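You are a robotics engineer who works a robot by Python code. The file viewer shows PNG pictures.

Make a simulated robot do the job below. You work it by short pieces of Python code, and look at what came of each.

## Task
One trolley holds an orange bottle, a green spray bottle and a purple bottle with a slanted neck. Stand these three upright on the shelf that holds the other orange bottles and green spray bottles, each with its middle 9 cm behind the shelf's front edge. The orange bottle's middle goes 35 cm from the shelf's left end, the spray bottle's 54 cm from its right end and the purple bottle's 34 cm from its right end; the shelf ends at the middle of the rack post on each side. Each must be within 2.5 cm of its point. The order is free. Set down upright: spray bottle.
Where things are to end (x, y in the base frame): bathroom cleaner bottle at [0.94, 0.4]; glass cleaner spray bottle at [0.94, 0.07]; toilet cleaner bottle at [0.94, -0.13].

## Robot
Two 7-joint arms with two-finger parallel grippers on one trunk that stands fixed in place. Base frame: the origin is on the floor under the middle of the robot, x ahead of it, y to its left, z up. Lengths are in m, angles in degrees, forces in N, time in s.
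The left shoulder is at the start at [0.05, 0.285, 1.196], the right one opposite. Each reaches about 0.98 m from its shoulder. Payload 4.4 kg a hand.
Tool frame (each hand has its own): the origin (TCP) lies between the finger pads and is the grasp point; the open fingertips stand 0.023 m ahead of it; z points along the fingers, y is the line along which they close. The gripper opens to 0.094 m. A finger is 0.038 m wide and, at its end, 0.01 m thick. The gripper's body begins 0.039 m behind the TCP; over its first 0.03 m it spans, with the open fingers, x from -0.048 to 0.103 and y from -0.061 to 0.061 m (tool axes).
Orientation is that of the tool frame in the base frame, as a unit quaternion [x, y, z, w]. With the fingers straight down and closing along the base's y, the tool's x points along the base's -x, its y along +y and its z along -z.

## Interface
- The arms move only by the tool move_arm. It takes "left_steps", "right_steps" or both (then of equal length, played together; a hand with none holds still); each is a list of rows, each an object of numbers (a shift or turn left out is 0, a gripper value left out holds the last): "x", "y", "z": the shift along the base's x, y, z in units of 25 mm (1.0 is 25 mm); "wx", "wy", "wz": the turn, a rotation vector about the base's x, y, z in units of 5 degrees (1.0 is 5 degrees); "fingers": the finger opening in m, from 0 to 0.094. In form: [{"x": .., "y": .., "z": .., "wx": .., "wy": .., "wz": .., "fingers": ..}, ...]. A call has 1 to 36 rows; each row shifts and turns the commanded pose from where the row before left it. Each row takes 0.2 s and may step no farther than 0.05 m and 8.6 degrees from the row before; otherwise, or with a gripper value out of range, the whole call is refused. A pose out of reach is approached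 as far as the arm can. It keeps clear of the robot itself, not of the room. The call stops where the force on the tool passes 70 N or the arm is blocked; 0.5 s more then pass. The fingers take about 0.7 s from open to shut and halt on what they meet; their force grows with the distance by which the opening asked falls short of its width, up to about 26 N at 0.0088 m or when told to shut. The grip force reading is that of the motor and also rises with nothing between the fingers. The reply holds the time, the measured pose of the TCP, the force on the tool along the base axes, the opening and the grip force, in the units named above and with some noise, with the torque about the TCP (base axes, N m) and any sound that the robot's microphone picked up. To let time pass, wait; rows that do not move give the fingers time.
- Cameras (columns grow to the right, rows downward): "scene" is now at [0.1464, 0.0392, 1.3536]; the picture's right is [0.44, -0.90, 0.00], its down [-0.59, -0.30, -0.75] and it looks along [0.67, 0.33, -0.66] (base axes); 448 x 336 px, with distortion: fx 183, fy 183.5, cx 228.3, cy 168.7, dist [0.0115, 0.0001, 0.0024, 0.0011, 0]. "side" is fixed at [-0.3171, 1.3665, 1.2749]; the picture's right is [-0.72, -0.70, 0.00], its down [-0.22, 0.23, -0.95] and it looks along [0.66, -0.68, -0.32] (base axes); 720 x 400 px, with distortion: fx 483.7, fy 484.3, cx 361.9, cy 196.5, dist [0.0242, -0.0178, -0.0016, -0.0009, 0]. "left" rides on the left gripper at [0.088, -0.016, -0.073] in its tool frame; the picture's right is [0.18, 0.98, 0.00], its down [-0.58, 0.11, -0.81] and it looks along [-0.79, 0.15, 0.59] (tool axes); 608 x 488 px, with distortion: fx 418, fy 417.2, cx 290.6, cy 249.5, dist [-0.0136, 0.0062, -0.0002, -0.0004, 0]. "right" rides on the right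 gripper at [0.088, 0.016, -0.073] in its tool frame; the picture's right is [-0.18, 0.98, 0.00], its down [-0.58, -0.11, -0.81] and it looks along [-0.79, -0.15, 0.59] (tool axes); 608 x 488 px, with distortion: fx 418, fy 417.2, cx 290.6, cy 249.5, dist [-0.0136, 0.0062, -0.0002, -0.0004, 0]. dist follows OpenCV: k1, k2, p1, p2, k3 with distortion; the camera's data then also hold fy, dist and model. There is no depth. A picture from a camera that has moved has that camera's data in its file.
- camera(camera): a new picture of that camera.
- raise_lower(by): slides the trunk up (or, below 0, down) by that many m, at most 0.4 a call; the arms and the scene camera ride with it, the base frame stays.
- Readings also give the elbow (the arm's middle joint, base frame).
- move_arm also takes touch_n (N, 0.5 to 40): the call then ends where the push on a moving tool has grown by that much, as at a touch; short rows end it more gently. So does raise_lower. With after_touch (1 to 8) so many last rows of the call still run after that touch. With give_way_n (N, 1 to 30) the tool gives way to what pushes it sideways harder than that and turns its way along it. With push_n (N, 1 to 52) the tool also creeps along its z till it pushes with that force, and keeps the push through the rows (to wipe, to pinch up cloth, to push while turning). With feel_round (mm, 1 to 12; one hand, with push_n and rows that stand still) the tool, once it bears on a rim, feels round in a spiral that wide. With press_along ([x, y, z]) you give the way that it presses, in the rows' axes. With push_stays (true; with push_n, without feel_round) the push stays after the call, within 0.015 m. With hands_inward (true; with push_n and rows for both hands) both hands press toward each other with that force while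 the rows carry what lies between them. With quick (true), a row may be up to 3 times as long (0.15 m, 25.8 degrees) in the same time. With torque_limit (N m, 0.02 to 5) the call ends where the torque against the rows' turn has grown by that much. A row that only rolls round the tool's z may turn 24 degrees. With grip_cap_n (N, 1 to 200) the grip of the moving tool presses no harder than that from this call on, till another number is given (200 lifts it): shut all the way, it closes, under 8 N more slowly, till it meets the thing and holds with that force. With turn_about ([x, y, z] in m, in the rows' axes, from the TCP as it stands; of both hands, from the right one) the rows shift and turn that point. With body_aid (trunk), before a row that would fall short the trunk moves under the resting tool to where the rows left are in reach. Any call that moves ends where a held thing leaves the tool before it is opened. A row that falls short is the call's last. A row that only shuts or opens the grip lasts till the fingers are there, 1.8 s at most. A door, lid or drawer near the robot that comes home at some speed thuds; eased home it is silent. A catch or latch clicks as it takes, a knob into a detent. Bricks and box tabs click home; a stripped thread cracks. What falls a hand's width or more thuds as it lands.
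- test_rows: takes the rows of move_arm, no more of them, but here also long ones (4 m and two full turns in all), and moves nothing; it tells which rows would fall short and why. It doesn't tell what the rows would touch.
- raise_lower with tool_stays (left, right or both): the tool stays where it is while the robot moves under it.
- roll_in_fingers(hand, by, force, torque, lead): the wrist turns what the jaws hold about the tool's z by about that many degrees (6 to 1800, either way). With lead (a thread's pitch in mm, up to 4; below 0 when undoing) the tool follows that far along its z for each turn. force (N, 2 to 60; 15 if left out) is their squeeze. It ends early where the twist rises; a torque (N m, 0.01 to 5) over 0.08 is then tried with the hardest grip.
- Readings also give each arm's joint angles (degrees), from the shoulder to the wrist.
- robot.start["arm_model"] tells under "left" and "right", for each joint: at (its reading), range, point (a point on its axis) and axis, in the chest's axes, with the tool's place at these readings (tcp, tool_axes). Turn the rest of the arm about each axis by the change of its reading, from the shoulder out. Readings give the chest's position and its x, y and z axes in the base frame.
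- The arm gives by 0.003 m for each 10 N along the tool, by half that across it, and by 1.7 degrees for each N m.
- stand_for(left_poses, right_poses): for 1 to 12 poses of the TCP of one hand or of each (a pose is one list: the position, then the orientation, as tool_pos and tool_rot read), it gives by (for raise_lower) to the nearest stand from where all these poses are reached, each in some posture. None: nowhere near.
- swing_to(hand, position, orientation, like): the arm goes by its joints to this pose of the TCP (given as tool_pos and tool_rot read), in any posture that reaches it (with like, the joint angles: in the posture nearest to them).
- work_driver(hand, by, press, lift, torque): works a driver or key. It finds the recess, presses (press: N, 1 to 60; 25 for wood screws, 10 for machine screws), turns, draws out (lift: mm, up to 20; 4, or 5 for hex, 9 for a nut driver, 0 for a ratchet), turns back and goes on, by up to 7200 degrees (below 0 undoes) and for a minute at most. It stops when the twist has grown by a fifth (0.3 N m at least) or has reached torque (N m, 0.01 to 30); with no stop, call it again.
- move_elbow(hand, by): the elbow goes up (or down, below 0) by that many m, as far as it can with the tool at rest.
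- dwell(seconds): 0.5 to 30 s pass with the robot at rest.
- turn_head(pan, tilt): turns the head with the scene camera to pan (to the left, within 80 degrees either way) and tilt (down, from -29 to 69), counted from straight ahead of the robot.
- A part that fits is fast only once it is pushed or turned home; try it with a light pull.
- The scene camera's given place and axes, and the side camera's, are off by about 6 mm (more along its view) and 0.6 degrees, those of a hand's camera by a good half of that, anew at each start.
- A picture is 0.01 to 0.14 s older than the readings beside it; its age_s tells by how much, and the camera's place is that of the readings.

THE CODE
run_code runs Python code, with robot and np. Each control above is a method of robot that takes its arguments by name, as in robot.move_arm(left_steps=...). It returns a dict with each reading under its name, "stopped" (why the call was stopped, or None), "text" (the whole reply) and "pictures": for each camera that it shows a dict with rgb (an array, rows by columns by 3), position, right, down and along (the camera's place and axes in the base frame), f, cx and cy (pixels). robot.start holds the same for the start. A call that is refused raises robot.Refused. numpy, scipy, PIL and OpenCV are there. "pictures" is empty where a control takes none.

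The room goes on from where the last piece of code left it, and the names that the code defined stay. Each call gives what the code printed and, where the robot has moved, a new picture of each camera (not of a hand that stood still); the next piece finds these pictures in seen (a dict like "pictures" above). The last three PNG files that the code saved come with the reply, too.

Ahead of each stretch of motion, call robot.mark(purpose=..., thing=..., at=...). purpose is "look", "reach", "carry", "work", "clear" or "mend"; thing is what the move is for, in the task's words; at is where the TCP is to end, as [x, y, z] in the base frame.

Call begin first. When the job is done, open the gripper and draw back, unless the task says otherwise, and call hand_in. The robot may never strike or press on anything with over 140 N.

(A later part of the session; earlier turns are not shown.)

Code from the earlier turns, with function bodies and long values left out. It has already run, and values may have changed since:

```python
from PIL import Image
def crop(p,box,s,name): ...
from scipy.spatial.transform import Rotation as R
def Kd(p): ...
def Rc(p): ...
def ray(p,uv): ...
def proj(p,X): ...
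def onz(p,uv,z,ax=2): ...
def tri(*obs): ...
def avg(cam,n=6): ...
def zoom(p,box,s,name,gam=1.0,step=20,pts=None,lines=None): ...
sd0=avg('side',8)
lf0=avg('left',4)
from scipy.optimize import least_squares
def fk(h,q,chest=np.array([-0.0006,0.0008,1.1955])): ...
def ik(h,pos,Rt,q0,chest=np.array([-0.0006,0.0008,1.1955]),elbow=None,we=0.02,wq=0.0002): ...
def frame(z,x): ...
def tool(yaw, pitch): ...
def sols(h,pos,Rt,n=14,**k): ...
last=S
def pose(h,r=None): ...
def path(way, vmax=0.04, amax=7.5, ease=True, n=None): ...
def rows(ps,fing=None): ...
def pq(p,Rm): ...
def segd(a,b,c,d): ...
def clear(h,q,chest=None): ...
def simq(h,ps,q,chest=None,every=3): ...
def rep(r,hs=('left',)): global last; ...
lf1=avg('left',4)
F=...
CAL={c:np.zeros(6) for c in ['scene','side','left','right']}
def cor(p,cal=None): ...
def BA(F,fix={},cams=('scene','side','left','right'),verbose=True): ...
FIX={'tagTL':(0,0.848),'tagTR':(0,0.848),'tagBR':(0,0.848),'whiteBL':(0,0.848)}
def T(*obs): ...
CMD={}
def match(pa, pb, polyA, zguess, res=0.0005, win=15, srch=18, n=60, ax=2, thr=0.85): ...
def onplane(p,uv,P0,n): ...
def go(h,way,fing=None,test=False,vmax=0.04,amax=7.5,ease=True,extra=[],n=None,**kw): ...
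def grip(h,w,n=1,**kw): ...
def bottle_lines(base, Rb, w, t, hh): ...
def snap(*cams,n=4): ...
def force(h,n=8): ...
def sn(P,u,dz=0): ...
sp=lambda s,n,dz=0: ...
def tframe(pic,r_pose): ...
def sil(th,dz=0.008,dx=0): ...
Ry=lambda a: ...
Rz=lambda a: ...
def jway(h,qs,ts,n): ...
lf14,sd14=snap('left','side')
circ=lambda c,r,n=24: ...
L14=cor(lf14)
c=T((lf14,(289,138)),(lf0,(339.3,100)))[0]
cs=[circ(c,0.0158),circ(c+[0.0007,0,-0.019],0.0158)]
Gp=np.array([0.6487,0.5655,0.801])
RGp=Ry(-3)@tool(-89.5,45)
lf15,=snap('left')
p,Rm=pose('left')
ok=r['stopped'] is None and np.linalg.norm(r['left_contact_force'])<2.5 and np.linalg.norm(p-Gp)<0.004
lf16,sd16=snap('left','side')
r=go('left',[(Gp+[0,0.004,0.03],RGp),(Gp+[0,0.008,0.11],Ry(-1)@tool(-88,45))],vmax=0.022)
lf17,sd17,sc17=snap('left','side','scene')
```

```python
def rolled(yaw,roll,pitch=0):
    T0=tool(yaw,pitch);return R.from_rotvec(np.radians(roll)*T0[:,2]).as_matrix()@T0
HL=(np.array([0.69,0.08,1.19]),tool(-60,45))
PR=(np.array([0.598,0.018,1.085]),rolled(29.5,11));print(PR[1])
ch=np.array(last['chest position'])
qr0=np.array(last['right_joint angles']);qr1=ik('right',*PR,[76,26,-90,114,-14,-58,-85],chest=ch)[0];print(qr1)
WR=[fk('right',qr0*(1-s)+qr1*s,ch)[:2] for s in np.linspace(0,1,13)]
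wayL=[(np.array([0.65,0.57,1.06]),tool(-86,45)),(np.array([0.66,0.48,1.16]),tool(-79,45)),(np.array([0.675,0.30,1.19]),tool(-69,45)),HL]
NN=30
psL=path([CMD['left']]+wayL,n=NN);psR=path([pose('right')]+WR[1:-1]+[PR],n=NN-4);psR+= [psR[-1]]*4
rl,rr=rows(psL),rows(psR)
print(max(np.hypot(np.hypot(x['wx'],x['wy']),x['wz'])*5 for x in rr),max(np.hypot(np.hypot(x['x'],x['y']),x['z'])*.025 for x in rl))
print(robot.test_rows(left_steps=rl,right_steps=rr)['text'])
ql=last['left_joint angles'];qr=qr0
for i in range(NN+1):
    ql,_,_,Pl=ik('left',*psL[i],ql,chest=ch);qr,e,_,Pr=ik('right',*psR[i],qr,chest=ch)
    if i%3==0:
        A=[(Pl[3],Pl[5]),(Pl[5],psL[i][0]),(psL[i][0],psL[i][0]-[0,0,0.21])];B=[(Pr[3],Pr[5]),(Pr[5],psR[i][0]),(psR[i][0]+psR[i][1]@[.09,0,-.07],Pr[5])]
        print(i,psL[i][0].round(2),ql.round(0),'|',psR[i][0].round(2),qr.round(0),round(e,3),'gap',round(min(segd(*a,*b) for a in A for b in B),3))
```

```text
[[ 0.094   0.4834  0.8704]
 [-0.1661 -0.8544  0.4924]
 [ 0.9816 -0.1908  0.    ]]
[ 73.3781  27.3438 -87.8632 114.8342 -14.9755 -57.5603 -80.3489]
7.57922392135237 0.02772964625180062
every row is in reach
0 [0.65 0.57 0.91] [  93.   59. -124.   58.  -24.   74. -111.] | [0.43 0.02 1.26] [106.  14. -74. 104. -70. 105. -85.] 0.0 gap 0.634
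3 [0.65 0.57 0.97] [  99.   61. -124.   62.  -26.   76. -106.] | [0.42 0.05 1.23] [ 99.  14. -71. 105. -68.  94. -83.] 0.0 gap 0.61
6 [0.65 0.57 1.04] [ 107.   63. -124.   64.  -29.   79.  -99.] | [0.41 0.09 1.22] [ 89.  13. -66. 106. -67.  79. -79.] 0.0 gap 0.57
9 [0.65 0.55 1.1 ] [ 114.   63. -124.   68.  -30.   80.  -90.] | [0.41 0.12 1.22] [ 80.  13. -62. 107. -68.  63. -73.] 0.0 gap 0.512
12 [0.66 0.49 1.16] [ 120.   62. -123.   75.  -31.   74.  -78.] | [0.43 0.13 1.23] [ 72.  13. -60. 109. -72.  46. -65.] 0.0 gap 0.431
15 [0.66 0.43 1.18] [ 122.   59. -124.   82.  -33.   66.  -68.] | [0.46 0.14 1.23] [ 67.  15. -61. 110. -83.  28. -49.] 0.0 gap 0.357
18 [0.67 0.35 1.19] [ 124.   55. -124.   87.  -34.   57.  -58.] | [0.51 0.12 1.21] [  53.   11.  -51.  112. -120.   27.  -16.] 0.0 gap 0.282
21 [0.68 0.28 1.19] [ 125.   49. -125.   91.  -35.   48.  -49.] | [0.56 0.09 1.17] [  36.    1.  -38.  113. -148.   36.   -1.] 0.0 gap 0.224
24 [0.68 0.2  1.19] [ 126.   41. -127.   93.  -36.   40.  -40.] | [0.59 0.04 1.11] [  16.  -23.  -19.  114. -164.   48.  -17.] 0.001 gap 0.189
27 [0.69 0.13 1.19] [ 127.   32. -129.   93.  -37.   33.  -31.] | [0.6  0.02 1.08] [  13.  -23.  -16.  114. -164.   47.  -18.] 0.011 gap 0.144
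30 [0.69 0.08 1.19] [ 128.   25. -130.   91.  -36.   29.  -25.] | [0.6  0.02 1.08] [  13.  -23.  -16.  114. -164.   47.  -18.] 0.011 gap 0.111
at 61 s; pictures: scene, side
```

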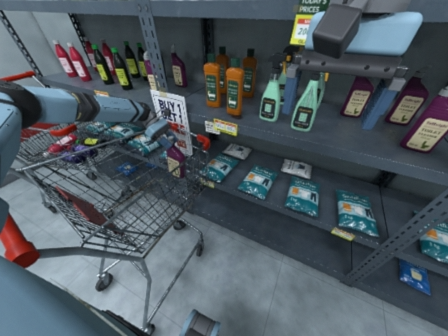

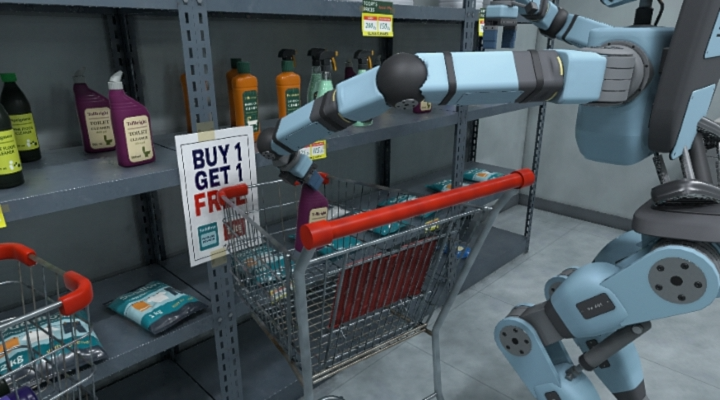

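```python
robot.mark(purpose='reach',thing='purple bottle',at=[0.694,0.072,1.082])
r=robot.swing_to(hand='right',position=PR[0].tolist(),orientation=R.from_matrix(PR[1]).as_quat().tolist(),like=[float(v) for v in qr1]);rep(r,('right','left'))
CMD['right']=PR
if r['stopped'] is None and abs(r['left_grip_width']-0.0338)<0.002 and np.linalg.norm(pose('right')[0]-PR[0])<0.01:
    robot.mark(purpose='carry',thing='purple bottle',at=HL[0].tolist())
    r=go('left',wayL,vmax=0.03)
lf18,rt18,sd18,sc18=snap('left','right','side','scene')
zoom(cor(rt18),(0,0,608,350),2.3,'a.png',0.8,20)
zoom(cor(sc18),(240,30,380,180),6.5,'b.png',0.7,10)
zoom(cor(sd18),(350,0,520,160),6,'c.png',0.7,10)
```

```text
t 65.3 stopped None chest [0.0006, 0.0008, 1.1972]
right [0.5982 0.0189 1.0852] z [ 0.87   0.493 -0.001] x [ 0.095 -0.166  0.982] F [-0.1, -0.7, -0.5] M [-0.02, -0.03, -0.02] w 0.0939 gf 0.1
  q [88.4, 25.8, -104.8, 114.6, -15.5, -61.2, -63.5] elbow [0.4387, -0.4518, 1.18] (np.float64(0.419), 'hand', 'right')
left [0.6496 0.5725 0.9087] z [ 0.037 -0.71  -0.704] x [ 0.008 -0.704  0.71 ] F [-0.7, 0.3, -6.2] M [0.04, -0.01, 0.0] w 0.0338 gf 26.0
  q [90.7, 58.8, -121.4, 57.7, -24.3, 73.9, -111.8] elbow [0.2812, 0.6334, 1.1873] (np.float64(0.092), 'hand', 'front')
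t 70.9 stopped None chest [0.0008, 0.0004, 1.1968]
left [0.6915 0.0816 1.1875] z [ 0.357 -0.614 -0.704] x [ 0.35  -0.611  0.71 ] F [0.2, 0.1, -6.2] M [0.04, 0.0, 0.03] w 0.0338 gf 26.0
  q [126.3, 26.4, -128.3, 91.4, -40.1, 28.5, -22.9] elbow [0.3668, 0.4567, 1.4148] (np.float64(0.168), 'up', 'handle')
["left joints allow a turn about the tool's z of: [170.0, -220.0]"]
at 71 s; pictures: scene, right, left, side, a.png, b.png, c.png
```

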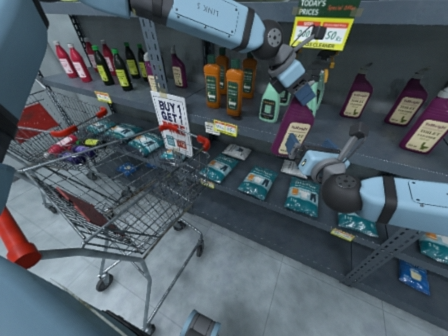

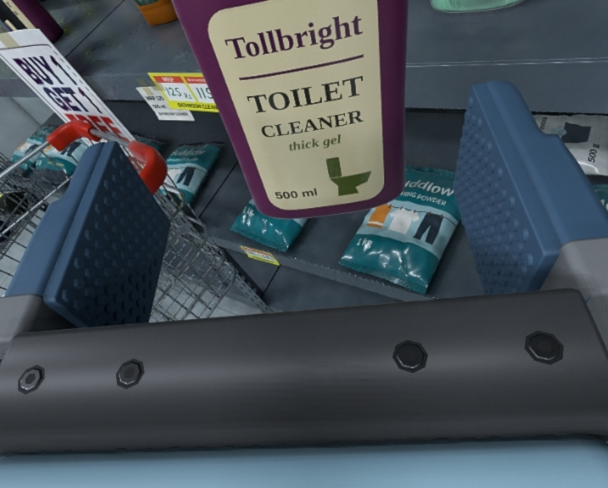

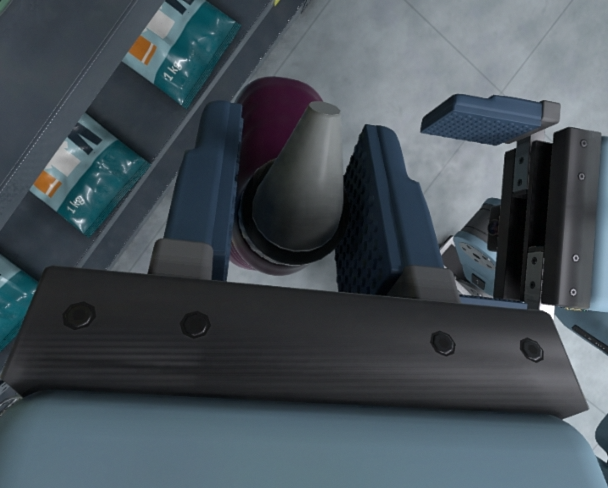

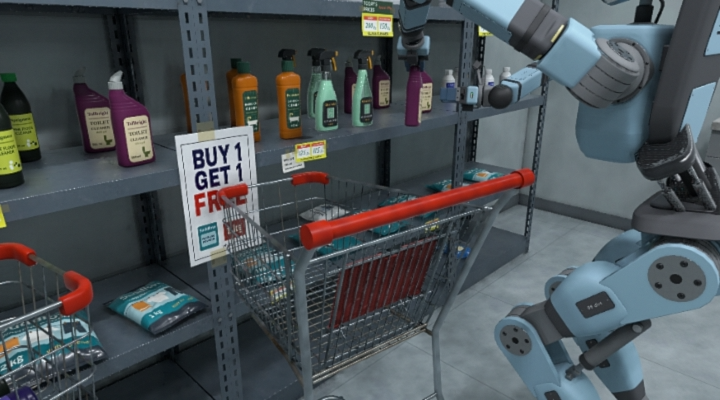

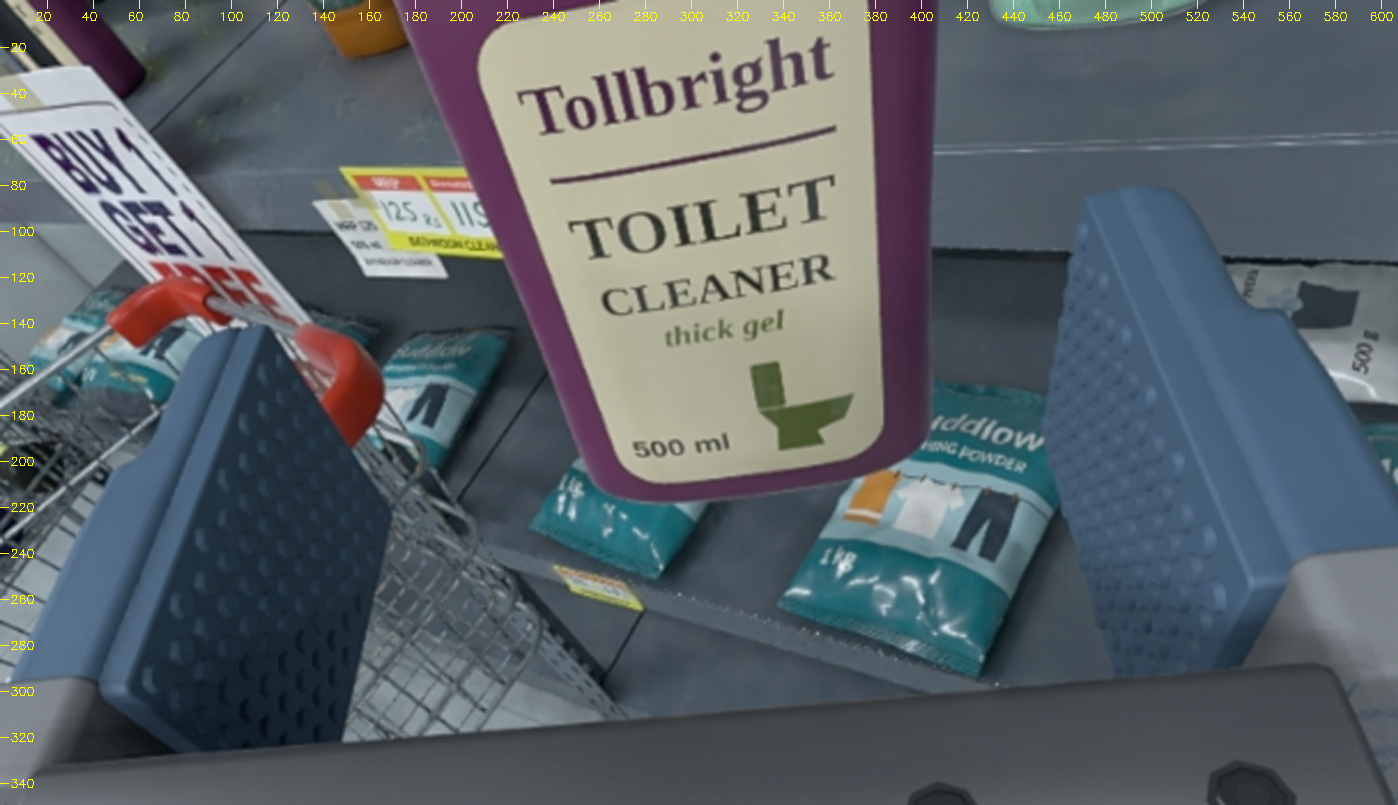

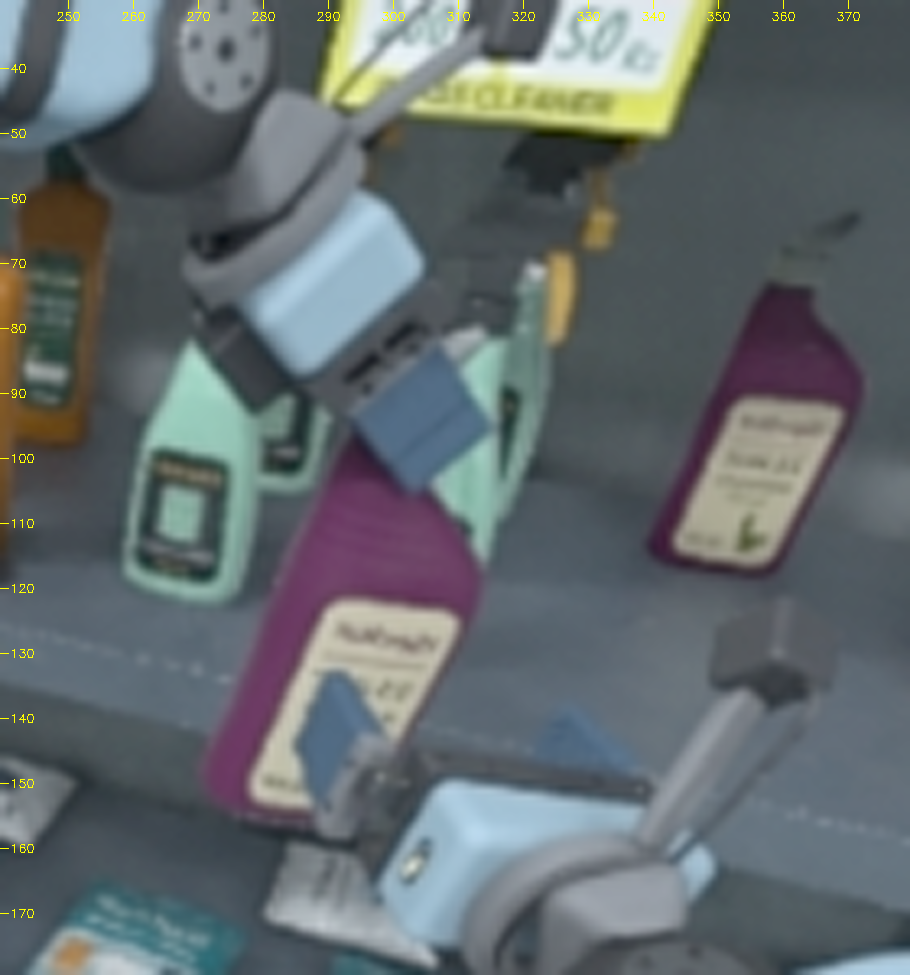

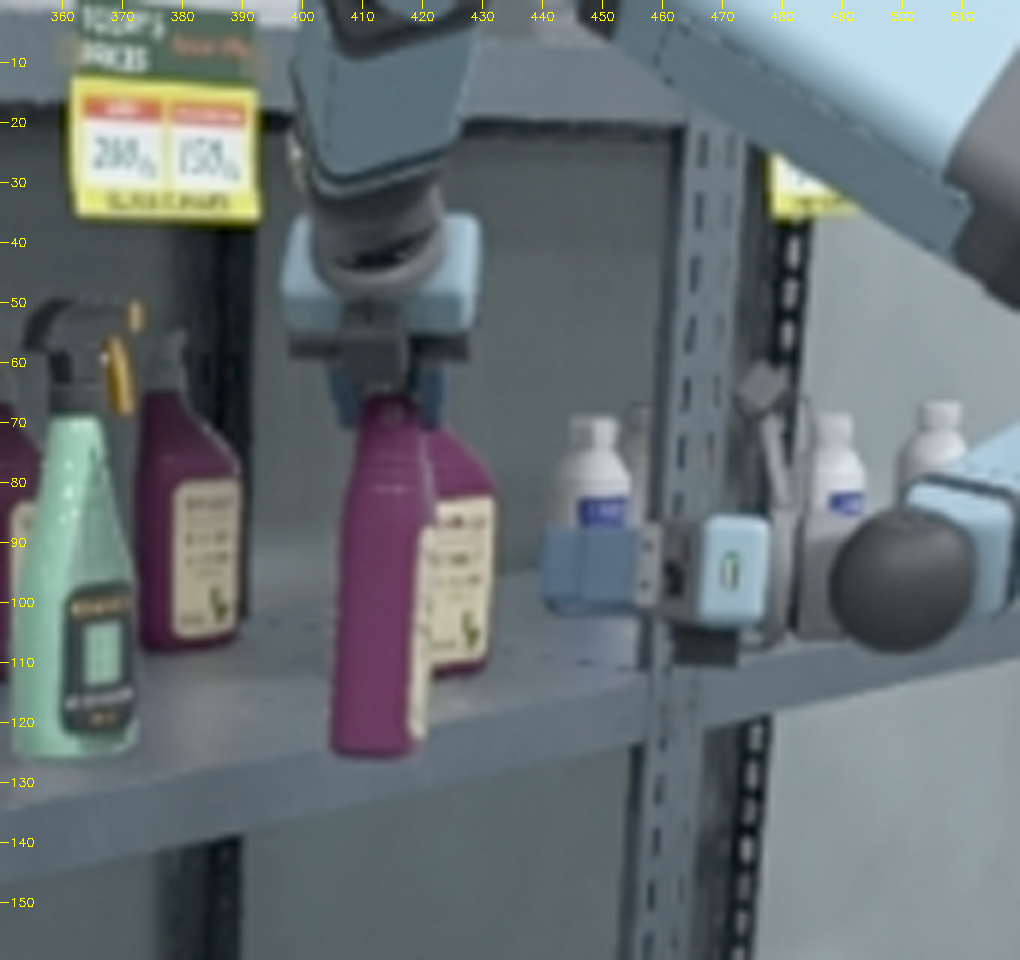

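```python
F['tagTL'].append((rt18,(148,72.5)));F['whiteBL'].append((rt18,(157,119)))
F['rfb'].append((rt18,(129,145)));F['lfb'].append((rt18,(91,131)))
F['whiteTL']=[(rt18,(135.5,86.5)),(lf0,(275.5,251))]
old=dict(CAL);BA(F,FIX,cams=('right',),verbose=False)
pr,Rr=pose('right');pl,Rl=pose('left')
RT=tframe(rt18,(pr,Rr))
fy=[]
for u in [(114,142),(471,87),(170,224),(454,183)]:
    X=onz(RT,u,0.021);fy.append(X[1]);print('finger',X)
P0=Rr.T@(pl-pr);n0=Rr.T@Rl[:,1];print('left TCP in right frame',P0,n0)
# silhouette of a superelliptic prism
def edge_res(x):
    yc,roll,w=x;Rb=Rz(np.degrees(roll));out=[]
    a=np.linspace(0,2*np.pi,200);cs=np.c_[w/2*np.sign(np.cos(a))*np.abs(np.cos(a))**.6,0.0235*np.sign(np.sin(a))*np.abs(np.sin(a))**.6]
    zc=P0[2]-(yc-P0[1])*n0[1]/n0[2]-(0-P0[0])*n0[0]/n0[2]
    for side,us in((-1,[(171,0),(208,95),(235,160)]),(1,[(407,0),(404.5,90),(403.5,160)])):
        for u in us:
            o,v=ray(RT,u);o=Rb.T@(o-[0,yc,zc]);v=Rb.T@v;nn=np.array([v[2],-v[1]]);nn/=np.linalg.norm(nn)
            d=(cs-o[1:])@nn;out.append(d.min() if side<0 else d.max())
    return out
s=least_squares(edge_res,[0,0,0.085]);print('yc,roll,w',s.x[0],np.degrees(s.x[1]),s.x[2],np.round(s.fun,4))
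for n,u in[('lineL',(239,78.5)),('lineR',(363,55)),('line mid',(301,67.5)),('thick',(314,142)),('label bottom',(327,206)),('bottom',(328,213))]:
    print(n,onplane(RT,u,P0-np.sign(n0[2])*n0*0.0225,n0))
print('line',T((rt18,(239,78.5)),(sc18,(289.5,130.5))),T((rt18,(363,55)),(sc18,(305.5,133))))
```

```text
right [-0.3  3.1  0.2] [0.33 0.   0.2 ]
finger [ 0.0157 -0.0512  0.021 ]
finger [0.0157 0.0486 0.021 ]
finger [-0.0228 -0.0505  0.021 ]
finger [-0.0195  0.0488  0.021 ]
left TCP in right frame [ 0.0991 -0.0289  0.1117] [-0.0022  0.0071 -1.    ]
yc,roll,w -0.00043145549721163517 -0.8169157782823186 0.0941291574466549 [-0.0002  0.0003 -0.0001 -0.      0.0002 -0.0002]
lineL [-0.0113 -0.0264  0.0894]
lineR [-0.0104  0.0267  0.0898]
line mid [-0.0112  0.0007  0.0896]
thick [-0.0516  0.0007  0.0897]
label bottom [-0.1004  0.0017  0.0898]
bottom [-0.1068  0.0016  0.0899]
line (array([0.6617, 0.0855, 1.0801]), [0.0005, 0.0005]) (array([0.6877, 0.0409, 1.0703]), [0.0001, 0.0001])
at 71 s; pictures: none, as the robot has not moved
```

```python
robot.mark(purpose='reach',thing='purple bottle',at=[0.688,0.070,1.078])
Rr2=Rr@Rz(-0.7);p2=pr+Rr@[-0.007,0.001,0.058]
CMD['right']=(pr,Rr)
r=go('right',[(p2,Rr2)],n=5)
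rt19,lf19=snap('right','left')
pr2,Rr2m=pose('right');print(Rr.T@(pr2-pr))
zoom(cor(rt19),(0,0,608,350),2.3,'a.png',0.8,20)
```

```text
t 72.8 stopped None chest [0.0008, 0.0004, 1.1969]
right [0.6488 0.0463 1.0788] z [ 0.87   0.493 -0.001] x [ 0.092 -0.161  0.983] F [0.2, -0.8, -0.4] M [0.03, 0.05, -0.05] w 0.0939 gf 0.1
  q [87.6, 21.0, -103.7, 104.3, -15.3, -55.8, -63.1] elbow [0.4502, -0.4194, 1.1726] (np.float64(0.393), 'hand', 'right')
["right joints allow a turn about the tool's z of: [220.0, -160.0]"]
[-0.0057  0.0014  0.0571]
at 73 s; pictures: scene, right, side, a.png
```

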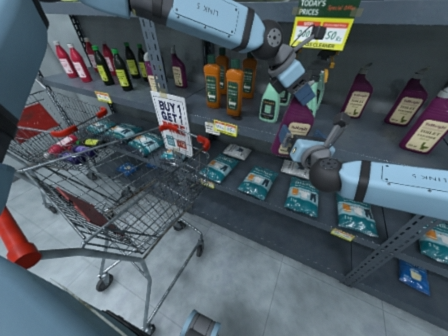

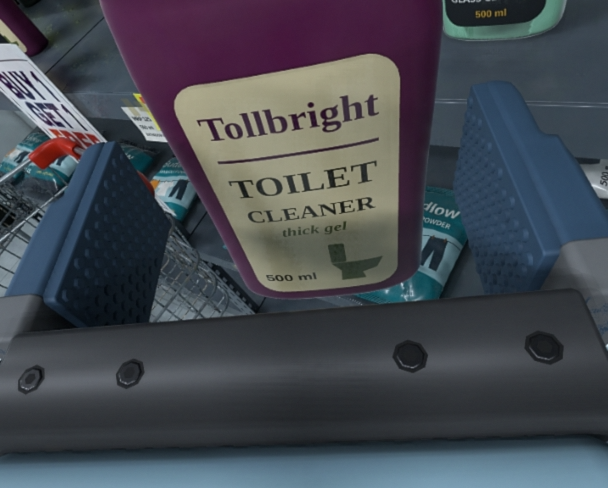

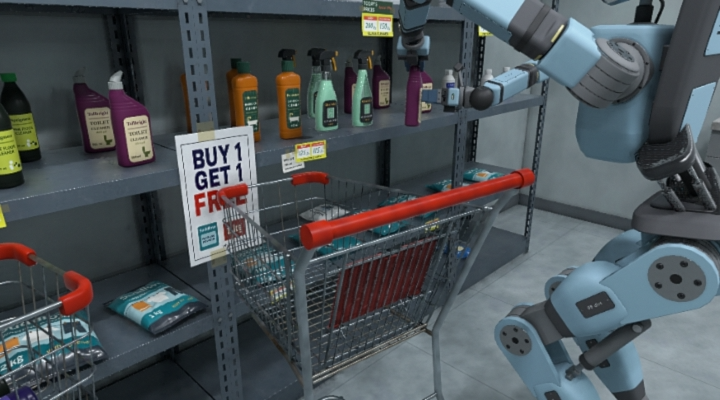

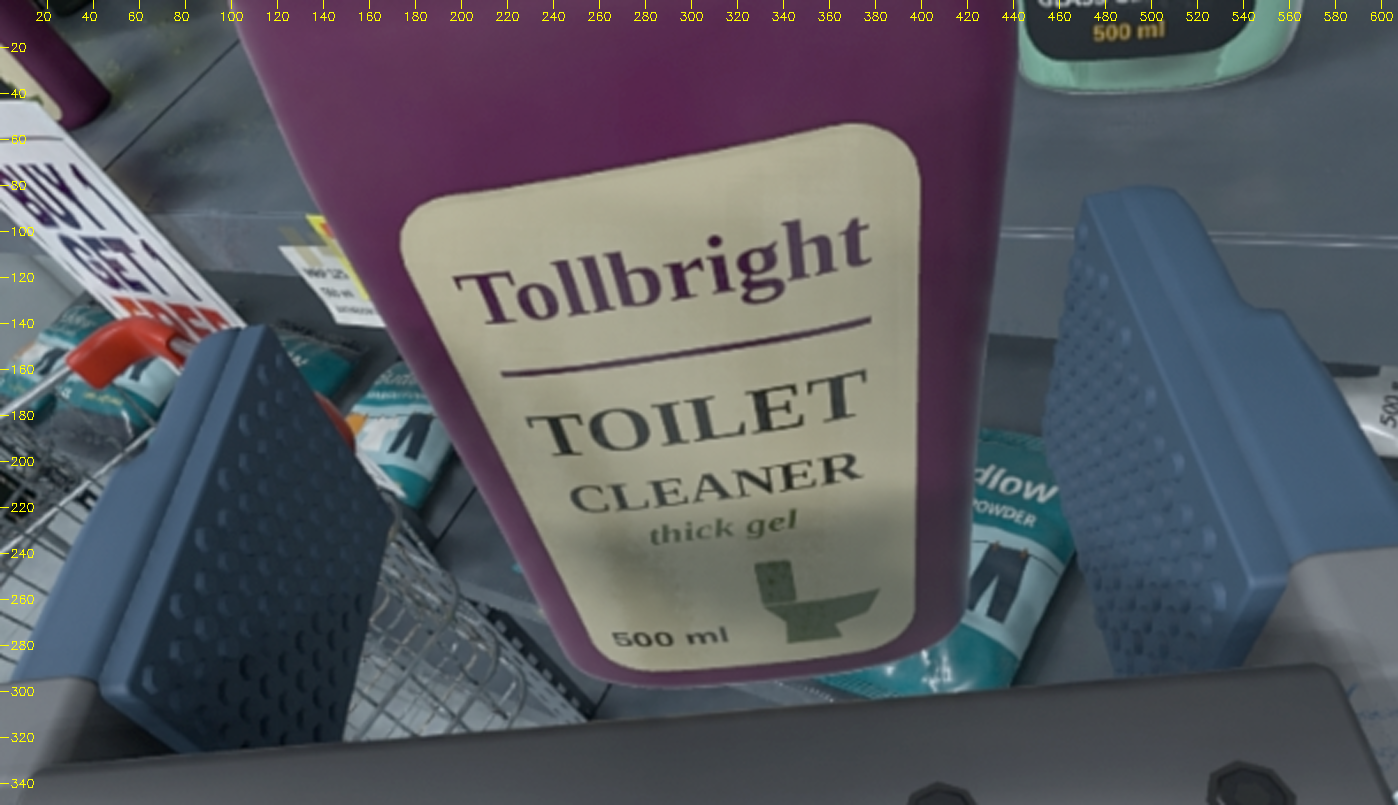

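```python
RT2=tframe(rt19,(pr2,Rr2m));RT1=tframe(rt18,(pr2,Rr2m))
for n,a,b in[('lineL',(239,78.5),(217.5,162)),('lineR',(363,55),(378,138.5)),('idot',(310,26),(310,105)),('toilet tip',(370,171),(382,255.5)),('5',(276,194),(267,277)),('cistern',(325.5,157.5),(327,244))]:
    print(n,tri((RT1,a),(RT2,b)))
for u,y in [((114,142),-.047),((58,268),-.047),((170,224),-.047),((471,87),.047),((545,252),.047),((454,183),.047)]:print('pad',onz(RT2,u,y,1))
P0=Rr2m.T@(pl-pr2);print(P0)
ED={0:(RT1,[(171,0),(208,95),(235,160)],[(407,0),(404.5,90),(403.5,160)]),1:(RT2,[(134,82),(166,142),(200,200),(236,263)],[(436,80),(429,150),(423,220)])}
def er(x,zc,ex,t):
    yc,roll,w=x;Rb=Rz(np.degrees(roll));out=[]
    a=np.linspace(0,2*np.pi,400);cs=np.c_[w/2*np.sign(np.cos(a))*np.abs(np.cos(a))**ex,t*np.sign(np.sin(a))*np.abs(np.sin(a))**ex]
    for cam,ul,ur in ED.values():
        for side,us in((-1,ul),(1,ur)):
            for u in us:
                o,v=ray(cam,u);o=Rb.T@(o-[0,yc,zc]);v=Rb.T@v;nn=np.array([v[2],-v[1]]);nn/=np.linalg.norm(nn)
                d=(cs-o[1:])@nn;out.append(d.min() if side<0 else d.max())
    return out
for zc in(0.047,0.050,0.054):
    for ex in(0.4,0.6):
        s=least_squares(er,[0,0,0.085],args=(zc,ex,0.0235));print(zc,ex,round(s.x[0],4),round(np.degrees(s.x[1]),2),round(s.x[2],4),round(np.abs(s.fun).max(),4))
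zoom(cor(lf15),(200,40,360,290),4,'a.png',0.55,10)
```

```text
lineL (array([-0.004 , -0.0269,  0.0296]), [0.0004, 0.0004])
lineR (array([-0.0016,  0.025 ,  0.0271]), [0.0002, 0.0002])
idot (array([0.0129, 0.0061, 0.0283]), [0.0004, 0.0004])
toilet tip (array([-0.0673,  0.0258,  0.029 ]), [0.0005, 0.0005])
5 (array([-0.0753, -0.0266,  0.0289]), [0.0003, 0.0003])
cistern (array([-0.0519,  0.0039,  0.0269]), [0.0002, 0.0002])
pad [ 0.0191 -0.047   0.0163]
pad [ 0.0211 -0.047  -0.0263]
pad [-0.018  -0.047   0.0173]
pad [0.0179 0.047  0.0183]
pad [ 0.0188  0.047  -0.0323]
pad [-0.0151  0.047   0.0178]
[ 0.1051 -0.0296  0.0545]
0.047 0.4 0.0 -0.96 0.0856 0.002
0.047 0.6 -0.0005 -0.92 0.0885 0.0017
0.05 0.4 -0.0004 -0.94 0.0876 0.0018
0.05 0.6 -0.0009 -0.91 0.0905 0.0016
0.054 0.4 -0.0009 -0.92 0.0903 0.0015
0.054 0.6 -0.0014 -0.89 0.0931 0.0013
at 73 s; pictures: a.png
```

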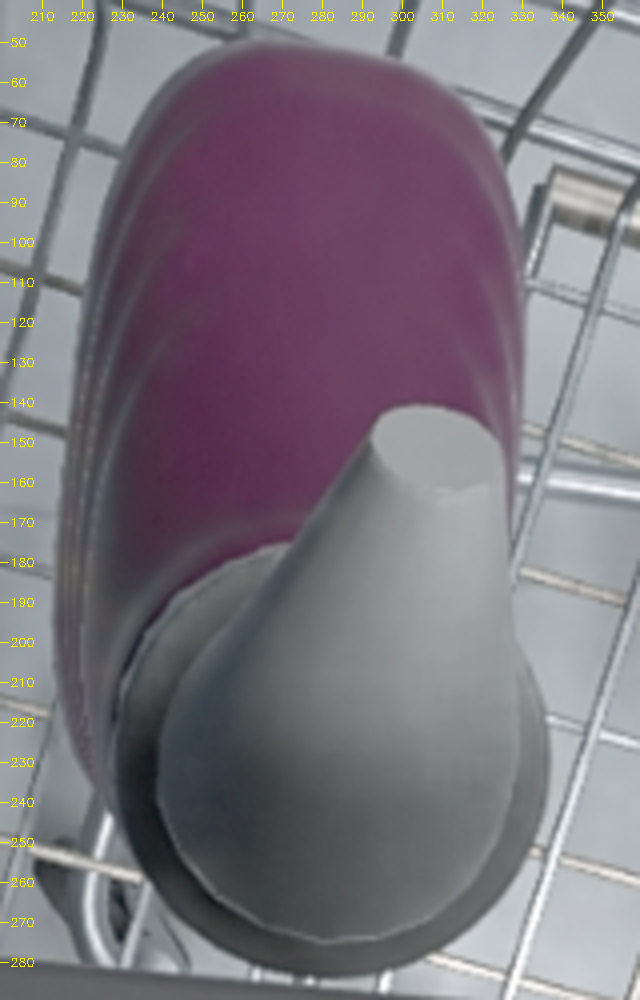

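```python
Rr3=Rr2m@Rz(-0.6);p3=pr2+Rr2m@[0,-0.0006,0.049]
CMD['right']=(pr2,Rr2m)
r=go('right',[(pr2+Rr2m@[0,-0.0006,0.008],Rr3),(p3,Rr3)],n=9,ease=False,touch_n=3);rep(r,('left',))
rt20,lf20=snap('right','left')
print(Rr2m.T@(pose('right')[0]-pr2))
Image.fromarray(np.hstack([(255*(x['rgb']/255.)**0.7).astype(np.uint8) for x in(lf19,lf20)])).save('a.png')
```

```text
t 75.1 stopped None chest [0.0008, 0.0003, 1.1961]
right [0.6893 0.0685 1.0778] z [ 0.87   0.493 -0.004] x [ 0.086 -0.145  0.986] F [0.3, 0.0, -0.3] M [0.01, 0.0, 0.02] w 0.0939 gf 0.0
  q [88.0, 16.8, -103.7, 95.5, -14.8, -51.2, -62.4] elbow [0.4557, -0.3882, 1.1744] (np.float64(0.374), 'hand', 'right')
["right joints allow a turn about the tool's z of: [210.0, -160.0]"]
t 75.1 stopped None chest [0.0008, 0.0003, 1.1961]
left [0.6915 0.0819 1.1875] z [ 0.357 -0.614 -0.704] x [ 0.35  -0.611  0.71 ] F [1.0, 0.1, -5.3] M [0.02, 0.03, 0.03] w 0.0338 gf 25.7
  q [126.3, 26.4, -128.2, 91.4, -40.1, 28.6, -22.9] elbow [0.3668, 0.4567, 1.4148] (np.float64(0.168), 'up', 'handle')
["right joints allow a turn about the tool's z of: [210.0, -160.0]"]
[-0.0008  0.0008  0.0462]
at 75 s; pictures: scene, right, side, a.png
```

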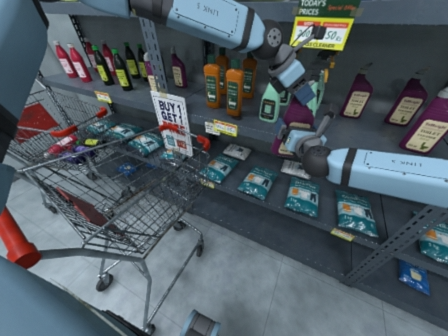

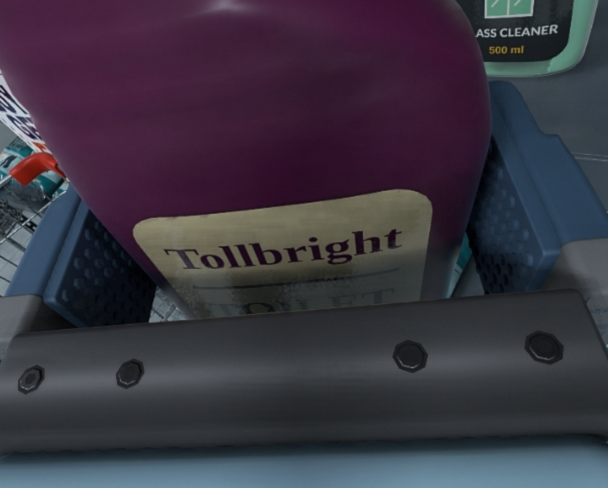

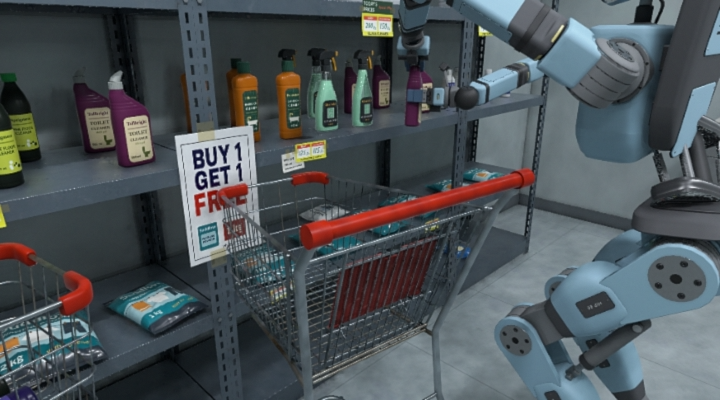

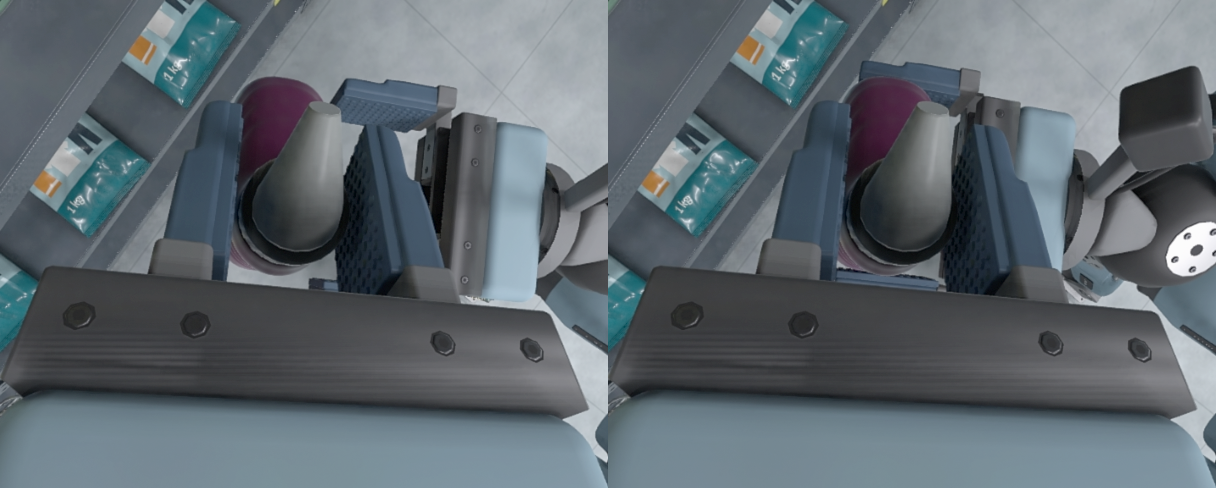

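```python
r=grip('right',0.0);rep(r,('left',))
if 0.08<r['right_grip_width']<0.093 and r['right_grasp_force']>20:
    robot.mark(purpose='clear',thing='purple bottle',at=[0.6,0.33,1.27])
    r=robot.move_arm(left_steps=[{'fingers':0.045},{'fingers':0.06},{}]);rep(r,('left','right'))
rt21,=snap('right')
```

```text
t 76.0 stopped None chest [0.0007, 0.0003, 1.1961]
right [0.6907 0.0691 1.0775] z [ 0.868  0.496 -0.006] x [ 0.087 -0.142  0.986] F [0.6, 1.4, 0.3] M [0.05, -0.1, 0.18] w 0.0907 gf 25.8
  q [88.1, 16.8, -103.7, 95.6, -14.6, -51.1, -62.6] elbow [0.4582, -0.3863, 1.1778] (np.float64(0.374), 'hand', 'right')
["right joints allow a turn about the tool's z of: [210.0, -160.0]"]
t 76.0 stopped None chest [0.0007, 0.0003, 1.1961]
left [0.6914 0.0817 1.1879] z [ 0.356 -0.615 -0.703] x [ 0.35  -0.61   0.711] F [0.1, 0.7, -5.1] M [-0.11, 0.1, -0.16] w 0.0338 gf 25.7
  q [126.3, 26.4, -128.2, 91.4, -40.1, 28.5, -22.9] elbow [0.3668, 0.4567, 1.4148] (np.float64(0.168), 'up', 'handle')
["right joints allow a turn about the tool's z of: [210.0, -160.0]"]
t 77.2 stopped None chest [0.0007, 0.0003, 1.1961]
left [0.691  0.0829 1.1869] z [ 0.356 -0.617 -0.702] x [ 0.352 -0.608  0.712] F [0.0, -0.6, 0.9] M [0.01, 0.02, 0.03] w 0.06 gf 0.0
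  q [126.2, 26.5, -128.1, 91.4, -40.0, 28.6, -23.0] elbow [0.3668, 0.4589, 1.4122] (np.float64(0.168), 'up', 'handle')
right [0.6892 0.0701 1.0772] z [ 0.869  0.495 -0.006] x [ 0.087 -0.14   0.986] F [0.2, 0.1, -0.6] M [-0.05, 0.06, 0.0] w 0.0907 gf 25.4
  q [88.0, 16.8, -103.8, 95.6, -14.6, -51.1, -62.5] elbow [0.4569, -0.3877, 1.1785] (np.float64(0.374), 'hand', 'right')
["left joints allow a turn about the tool's z of: [170.0, -220.0]"]
at 77 s; pictures: scene, right, left, side
```

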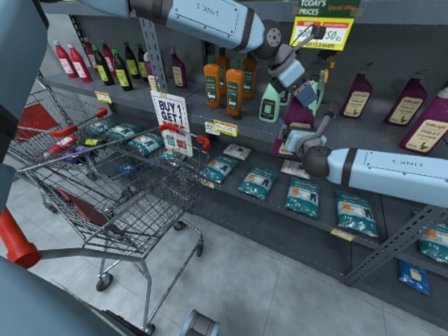

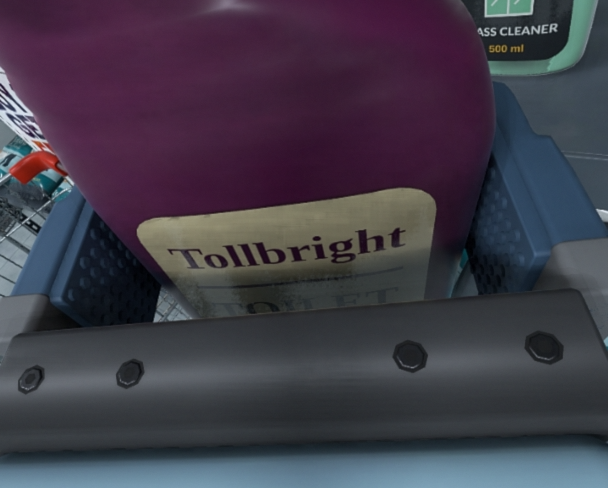

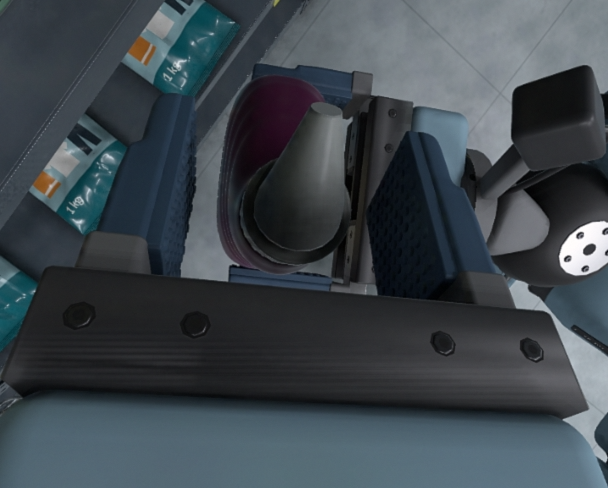

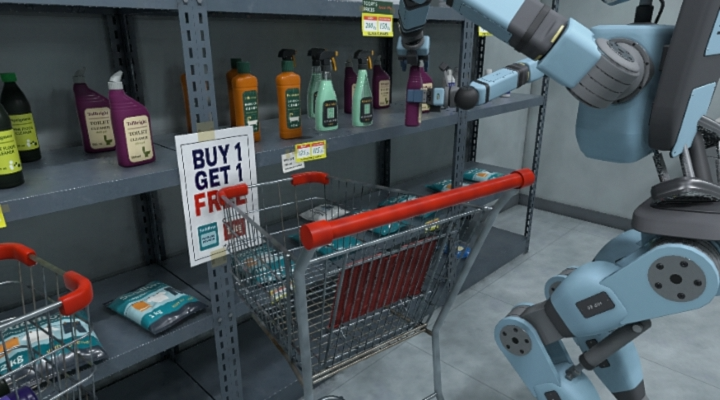

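```python
pl,Rl=pose('left');pr,Rr=pose('right')
robot.mark(purpose='clear',thing='purple bottle',at=[0.60,0.25,1.31])
CMD['left']=(pl,Rl)
r=go('left',[(pl-Rl[:,2]*0.07,Rl),(np.array([0.60,0.25,1.31]),Rl)],vmax=0.04,fing={3:0.094});rep(r,('right',))
CMD['right']=(pr,Rr)
wayR=[(np.array([0.735,-0.04,1.082]),rolled(14,4)),(np.array([0.82,-0.122,1.08]),rolled(2,0)),(np.array([0.931,-0.13,1.076]),tool(0,0))]
go('right',wayR,test=4,vmax=0.032,amax=5)
if abs(r['right_grip_width']-0.0907)<0.002:
    robot.mark(purpose='carry',thing='purple bottle',at=[0.931,-0.13,1.055])
    r=go('right',wayR,vmax=0.032,amax=5)
rt22,sd22,sc22=snap('right','side','scene',n=6)
p,Rm=pose('right');base=p+Rm@[0,0,0.008]-[0,0,0.102];print(base)
zoom(cor(sd22),(360,30,450,135),10,'a.png',0.6,5,lines=bottle_lines(base,tool(0,0),0.09,0.047,0.23))
zoom(cor(sc22),(320,50,420,160),9,'b.png',0.6,5,lines=bottle_lines(base,tool(0,0),0.09,0.047,0.23))
```

```text
t 79.9 stopped None chest [-0.0003, 0.0006, 1.198]
left [0.5979 0.2461 1.311 ] z [ 0.356 -0.617 -0.702] x [ 0.352 -0.608  0.712] F [-0.4, 0.0, 0.5] M [-0.02, -0.02, 0.0] w 0.0939 gf 0.0
  q [141.5, 51.3, -125.4, 102.9, -42.8, 48.5, -23.9] elbow [0.2328, 0.6027, 1.4062] (np.float64(0.166), 'up', 'handle')
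["left joints allow a turn about the tool's z of: [160.0, -210.0]"]
t 79.9 stopped None chest [-0.0003, 0.0006, 1.198]
right [0.6895 0.0706 1.0769] z [ 0.869  0.495 -0.006] x [ 0.087 -0.14   0.986] F [-1.4, 0.4, 0.2] M [-0.02, 0.04, -0.01] w 0.0907 gf 26.1
  q [87.9, 16.7, -103.8, 95.4, -14.8, -51.1, -62.5] elbow [0.4575, -0.3884, 1.1803] (np.float64(0.373), 'hand', 'right')
["left joints allow a turn about the tool's z of: [160.0, -210.0]"]
13 every row is in reach
0 [0.69 0.07 1.08] [  88.   17. -104.   95.  -15.  -51.  -62.] elb [ 0.46 -0.39  1.18] 0.0 0.0 (np.float64(0.373), 'hand', 'right')
4 [ 0.72 -0.02  1.08] [  90.   23. -106.   97.  -12.  -58.  -67.] elb [ 0.44 -0.43  1.19] 0.0 0.0 (np.float64(0.45), 'hand', 'right')
8 [ 0.81 -0.12  1.08] [  91.   26. -107.   86.   -9.  -58.  -69.] elb [ 0.44 -0.45  1.2 ] 0.0 0.0 (np.float64(0.531), 'hand', 'right')
12 [ 0.92 -0.13  1.08] [  88.   15. -107.   59.   -9.  -45.  -68.] elb [ 0.46 -0.38  1.18] 0.0 0.0 (np.float64(0.539), 'hand', 'right')
13 [ 0.93 -0.13  1.08] [  88.   14. -107.   55.   -9.  -43.  -67.] elb [ 0.46 -0.37  1.18] 0.0 0.0 (np.float64(0.539), 'hand', 'right')
t 83.5 stopped None chest [0.001, -0.0008, 1.1932]
right [ 0.9312 -0.1276  1.0769] z [ 1.    -0.004 -0.   ] x [-0.    -0.001  1.   ] F [-0.3, -0.7, -5.2] M [0.01, 0.06, 0.0] w 0.0907 gf 26.7
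  q [88.6, 13.5, -107.0, 55.1, -7.8, -43.2, -67.4] elbow [0.4653, -0.3653, 1.1774] (np.float64(0.538), 'hand', 'right')
["right joints allow a turn about the tool's z of: [300.0, -130.0]"]
[ 0.9392 -0.1276  0.9749]
at 84 s; pictures: scene, right, left, side, a.png, b.png
```

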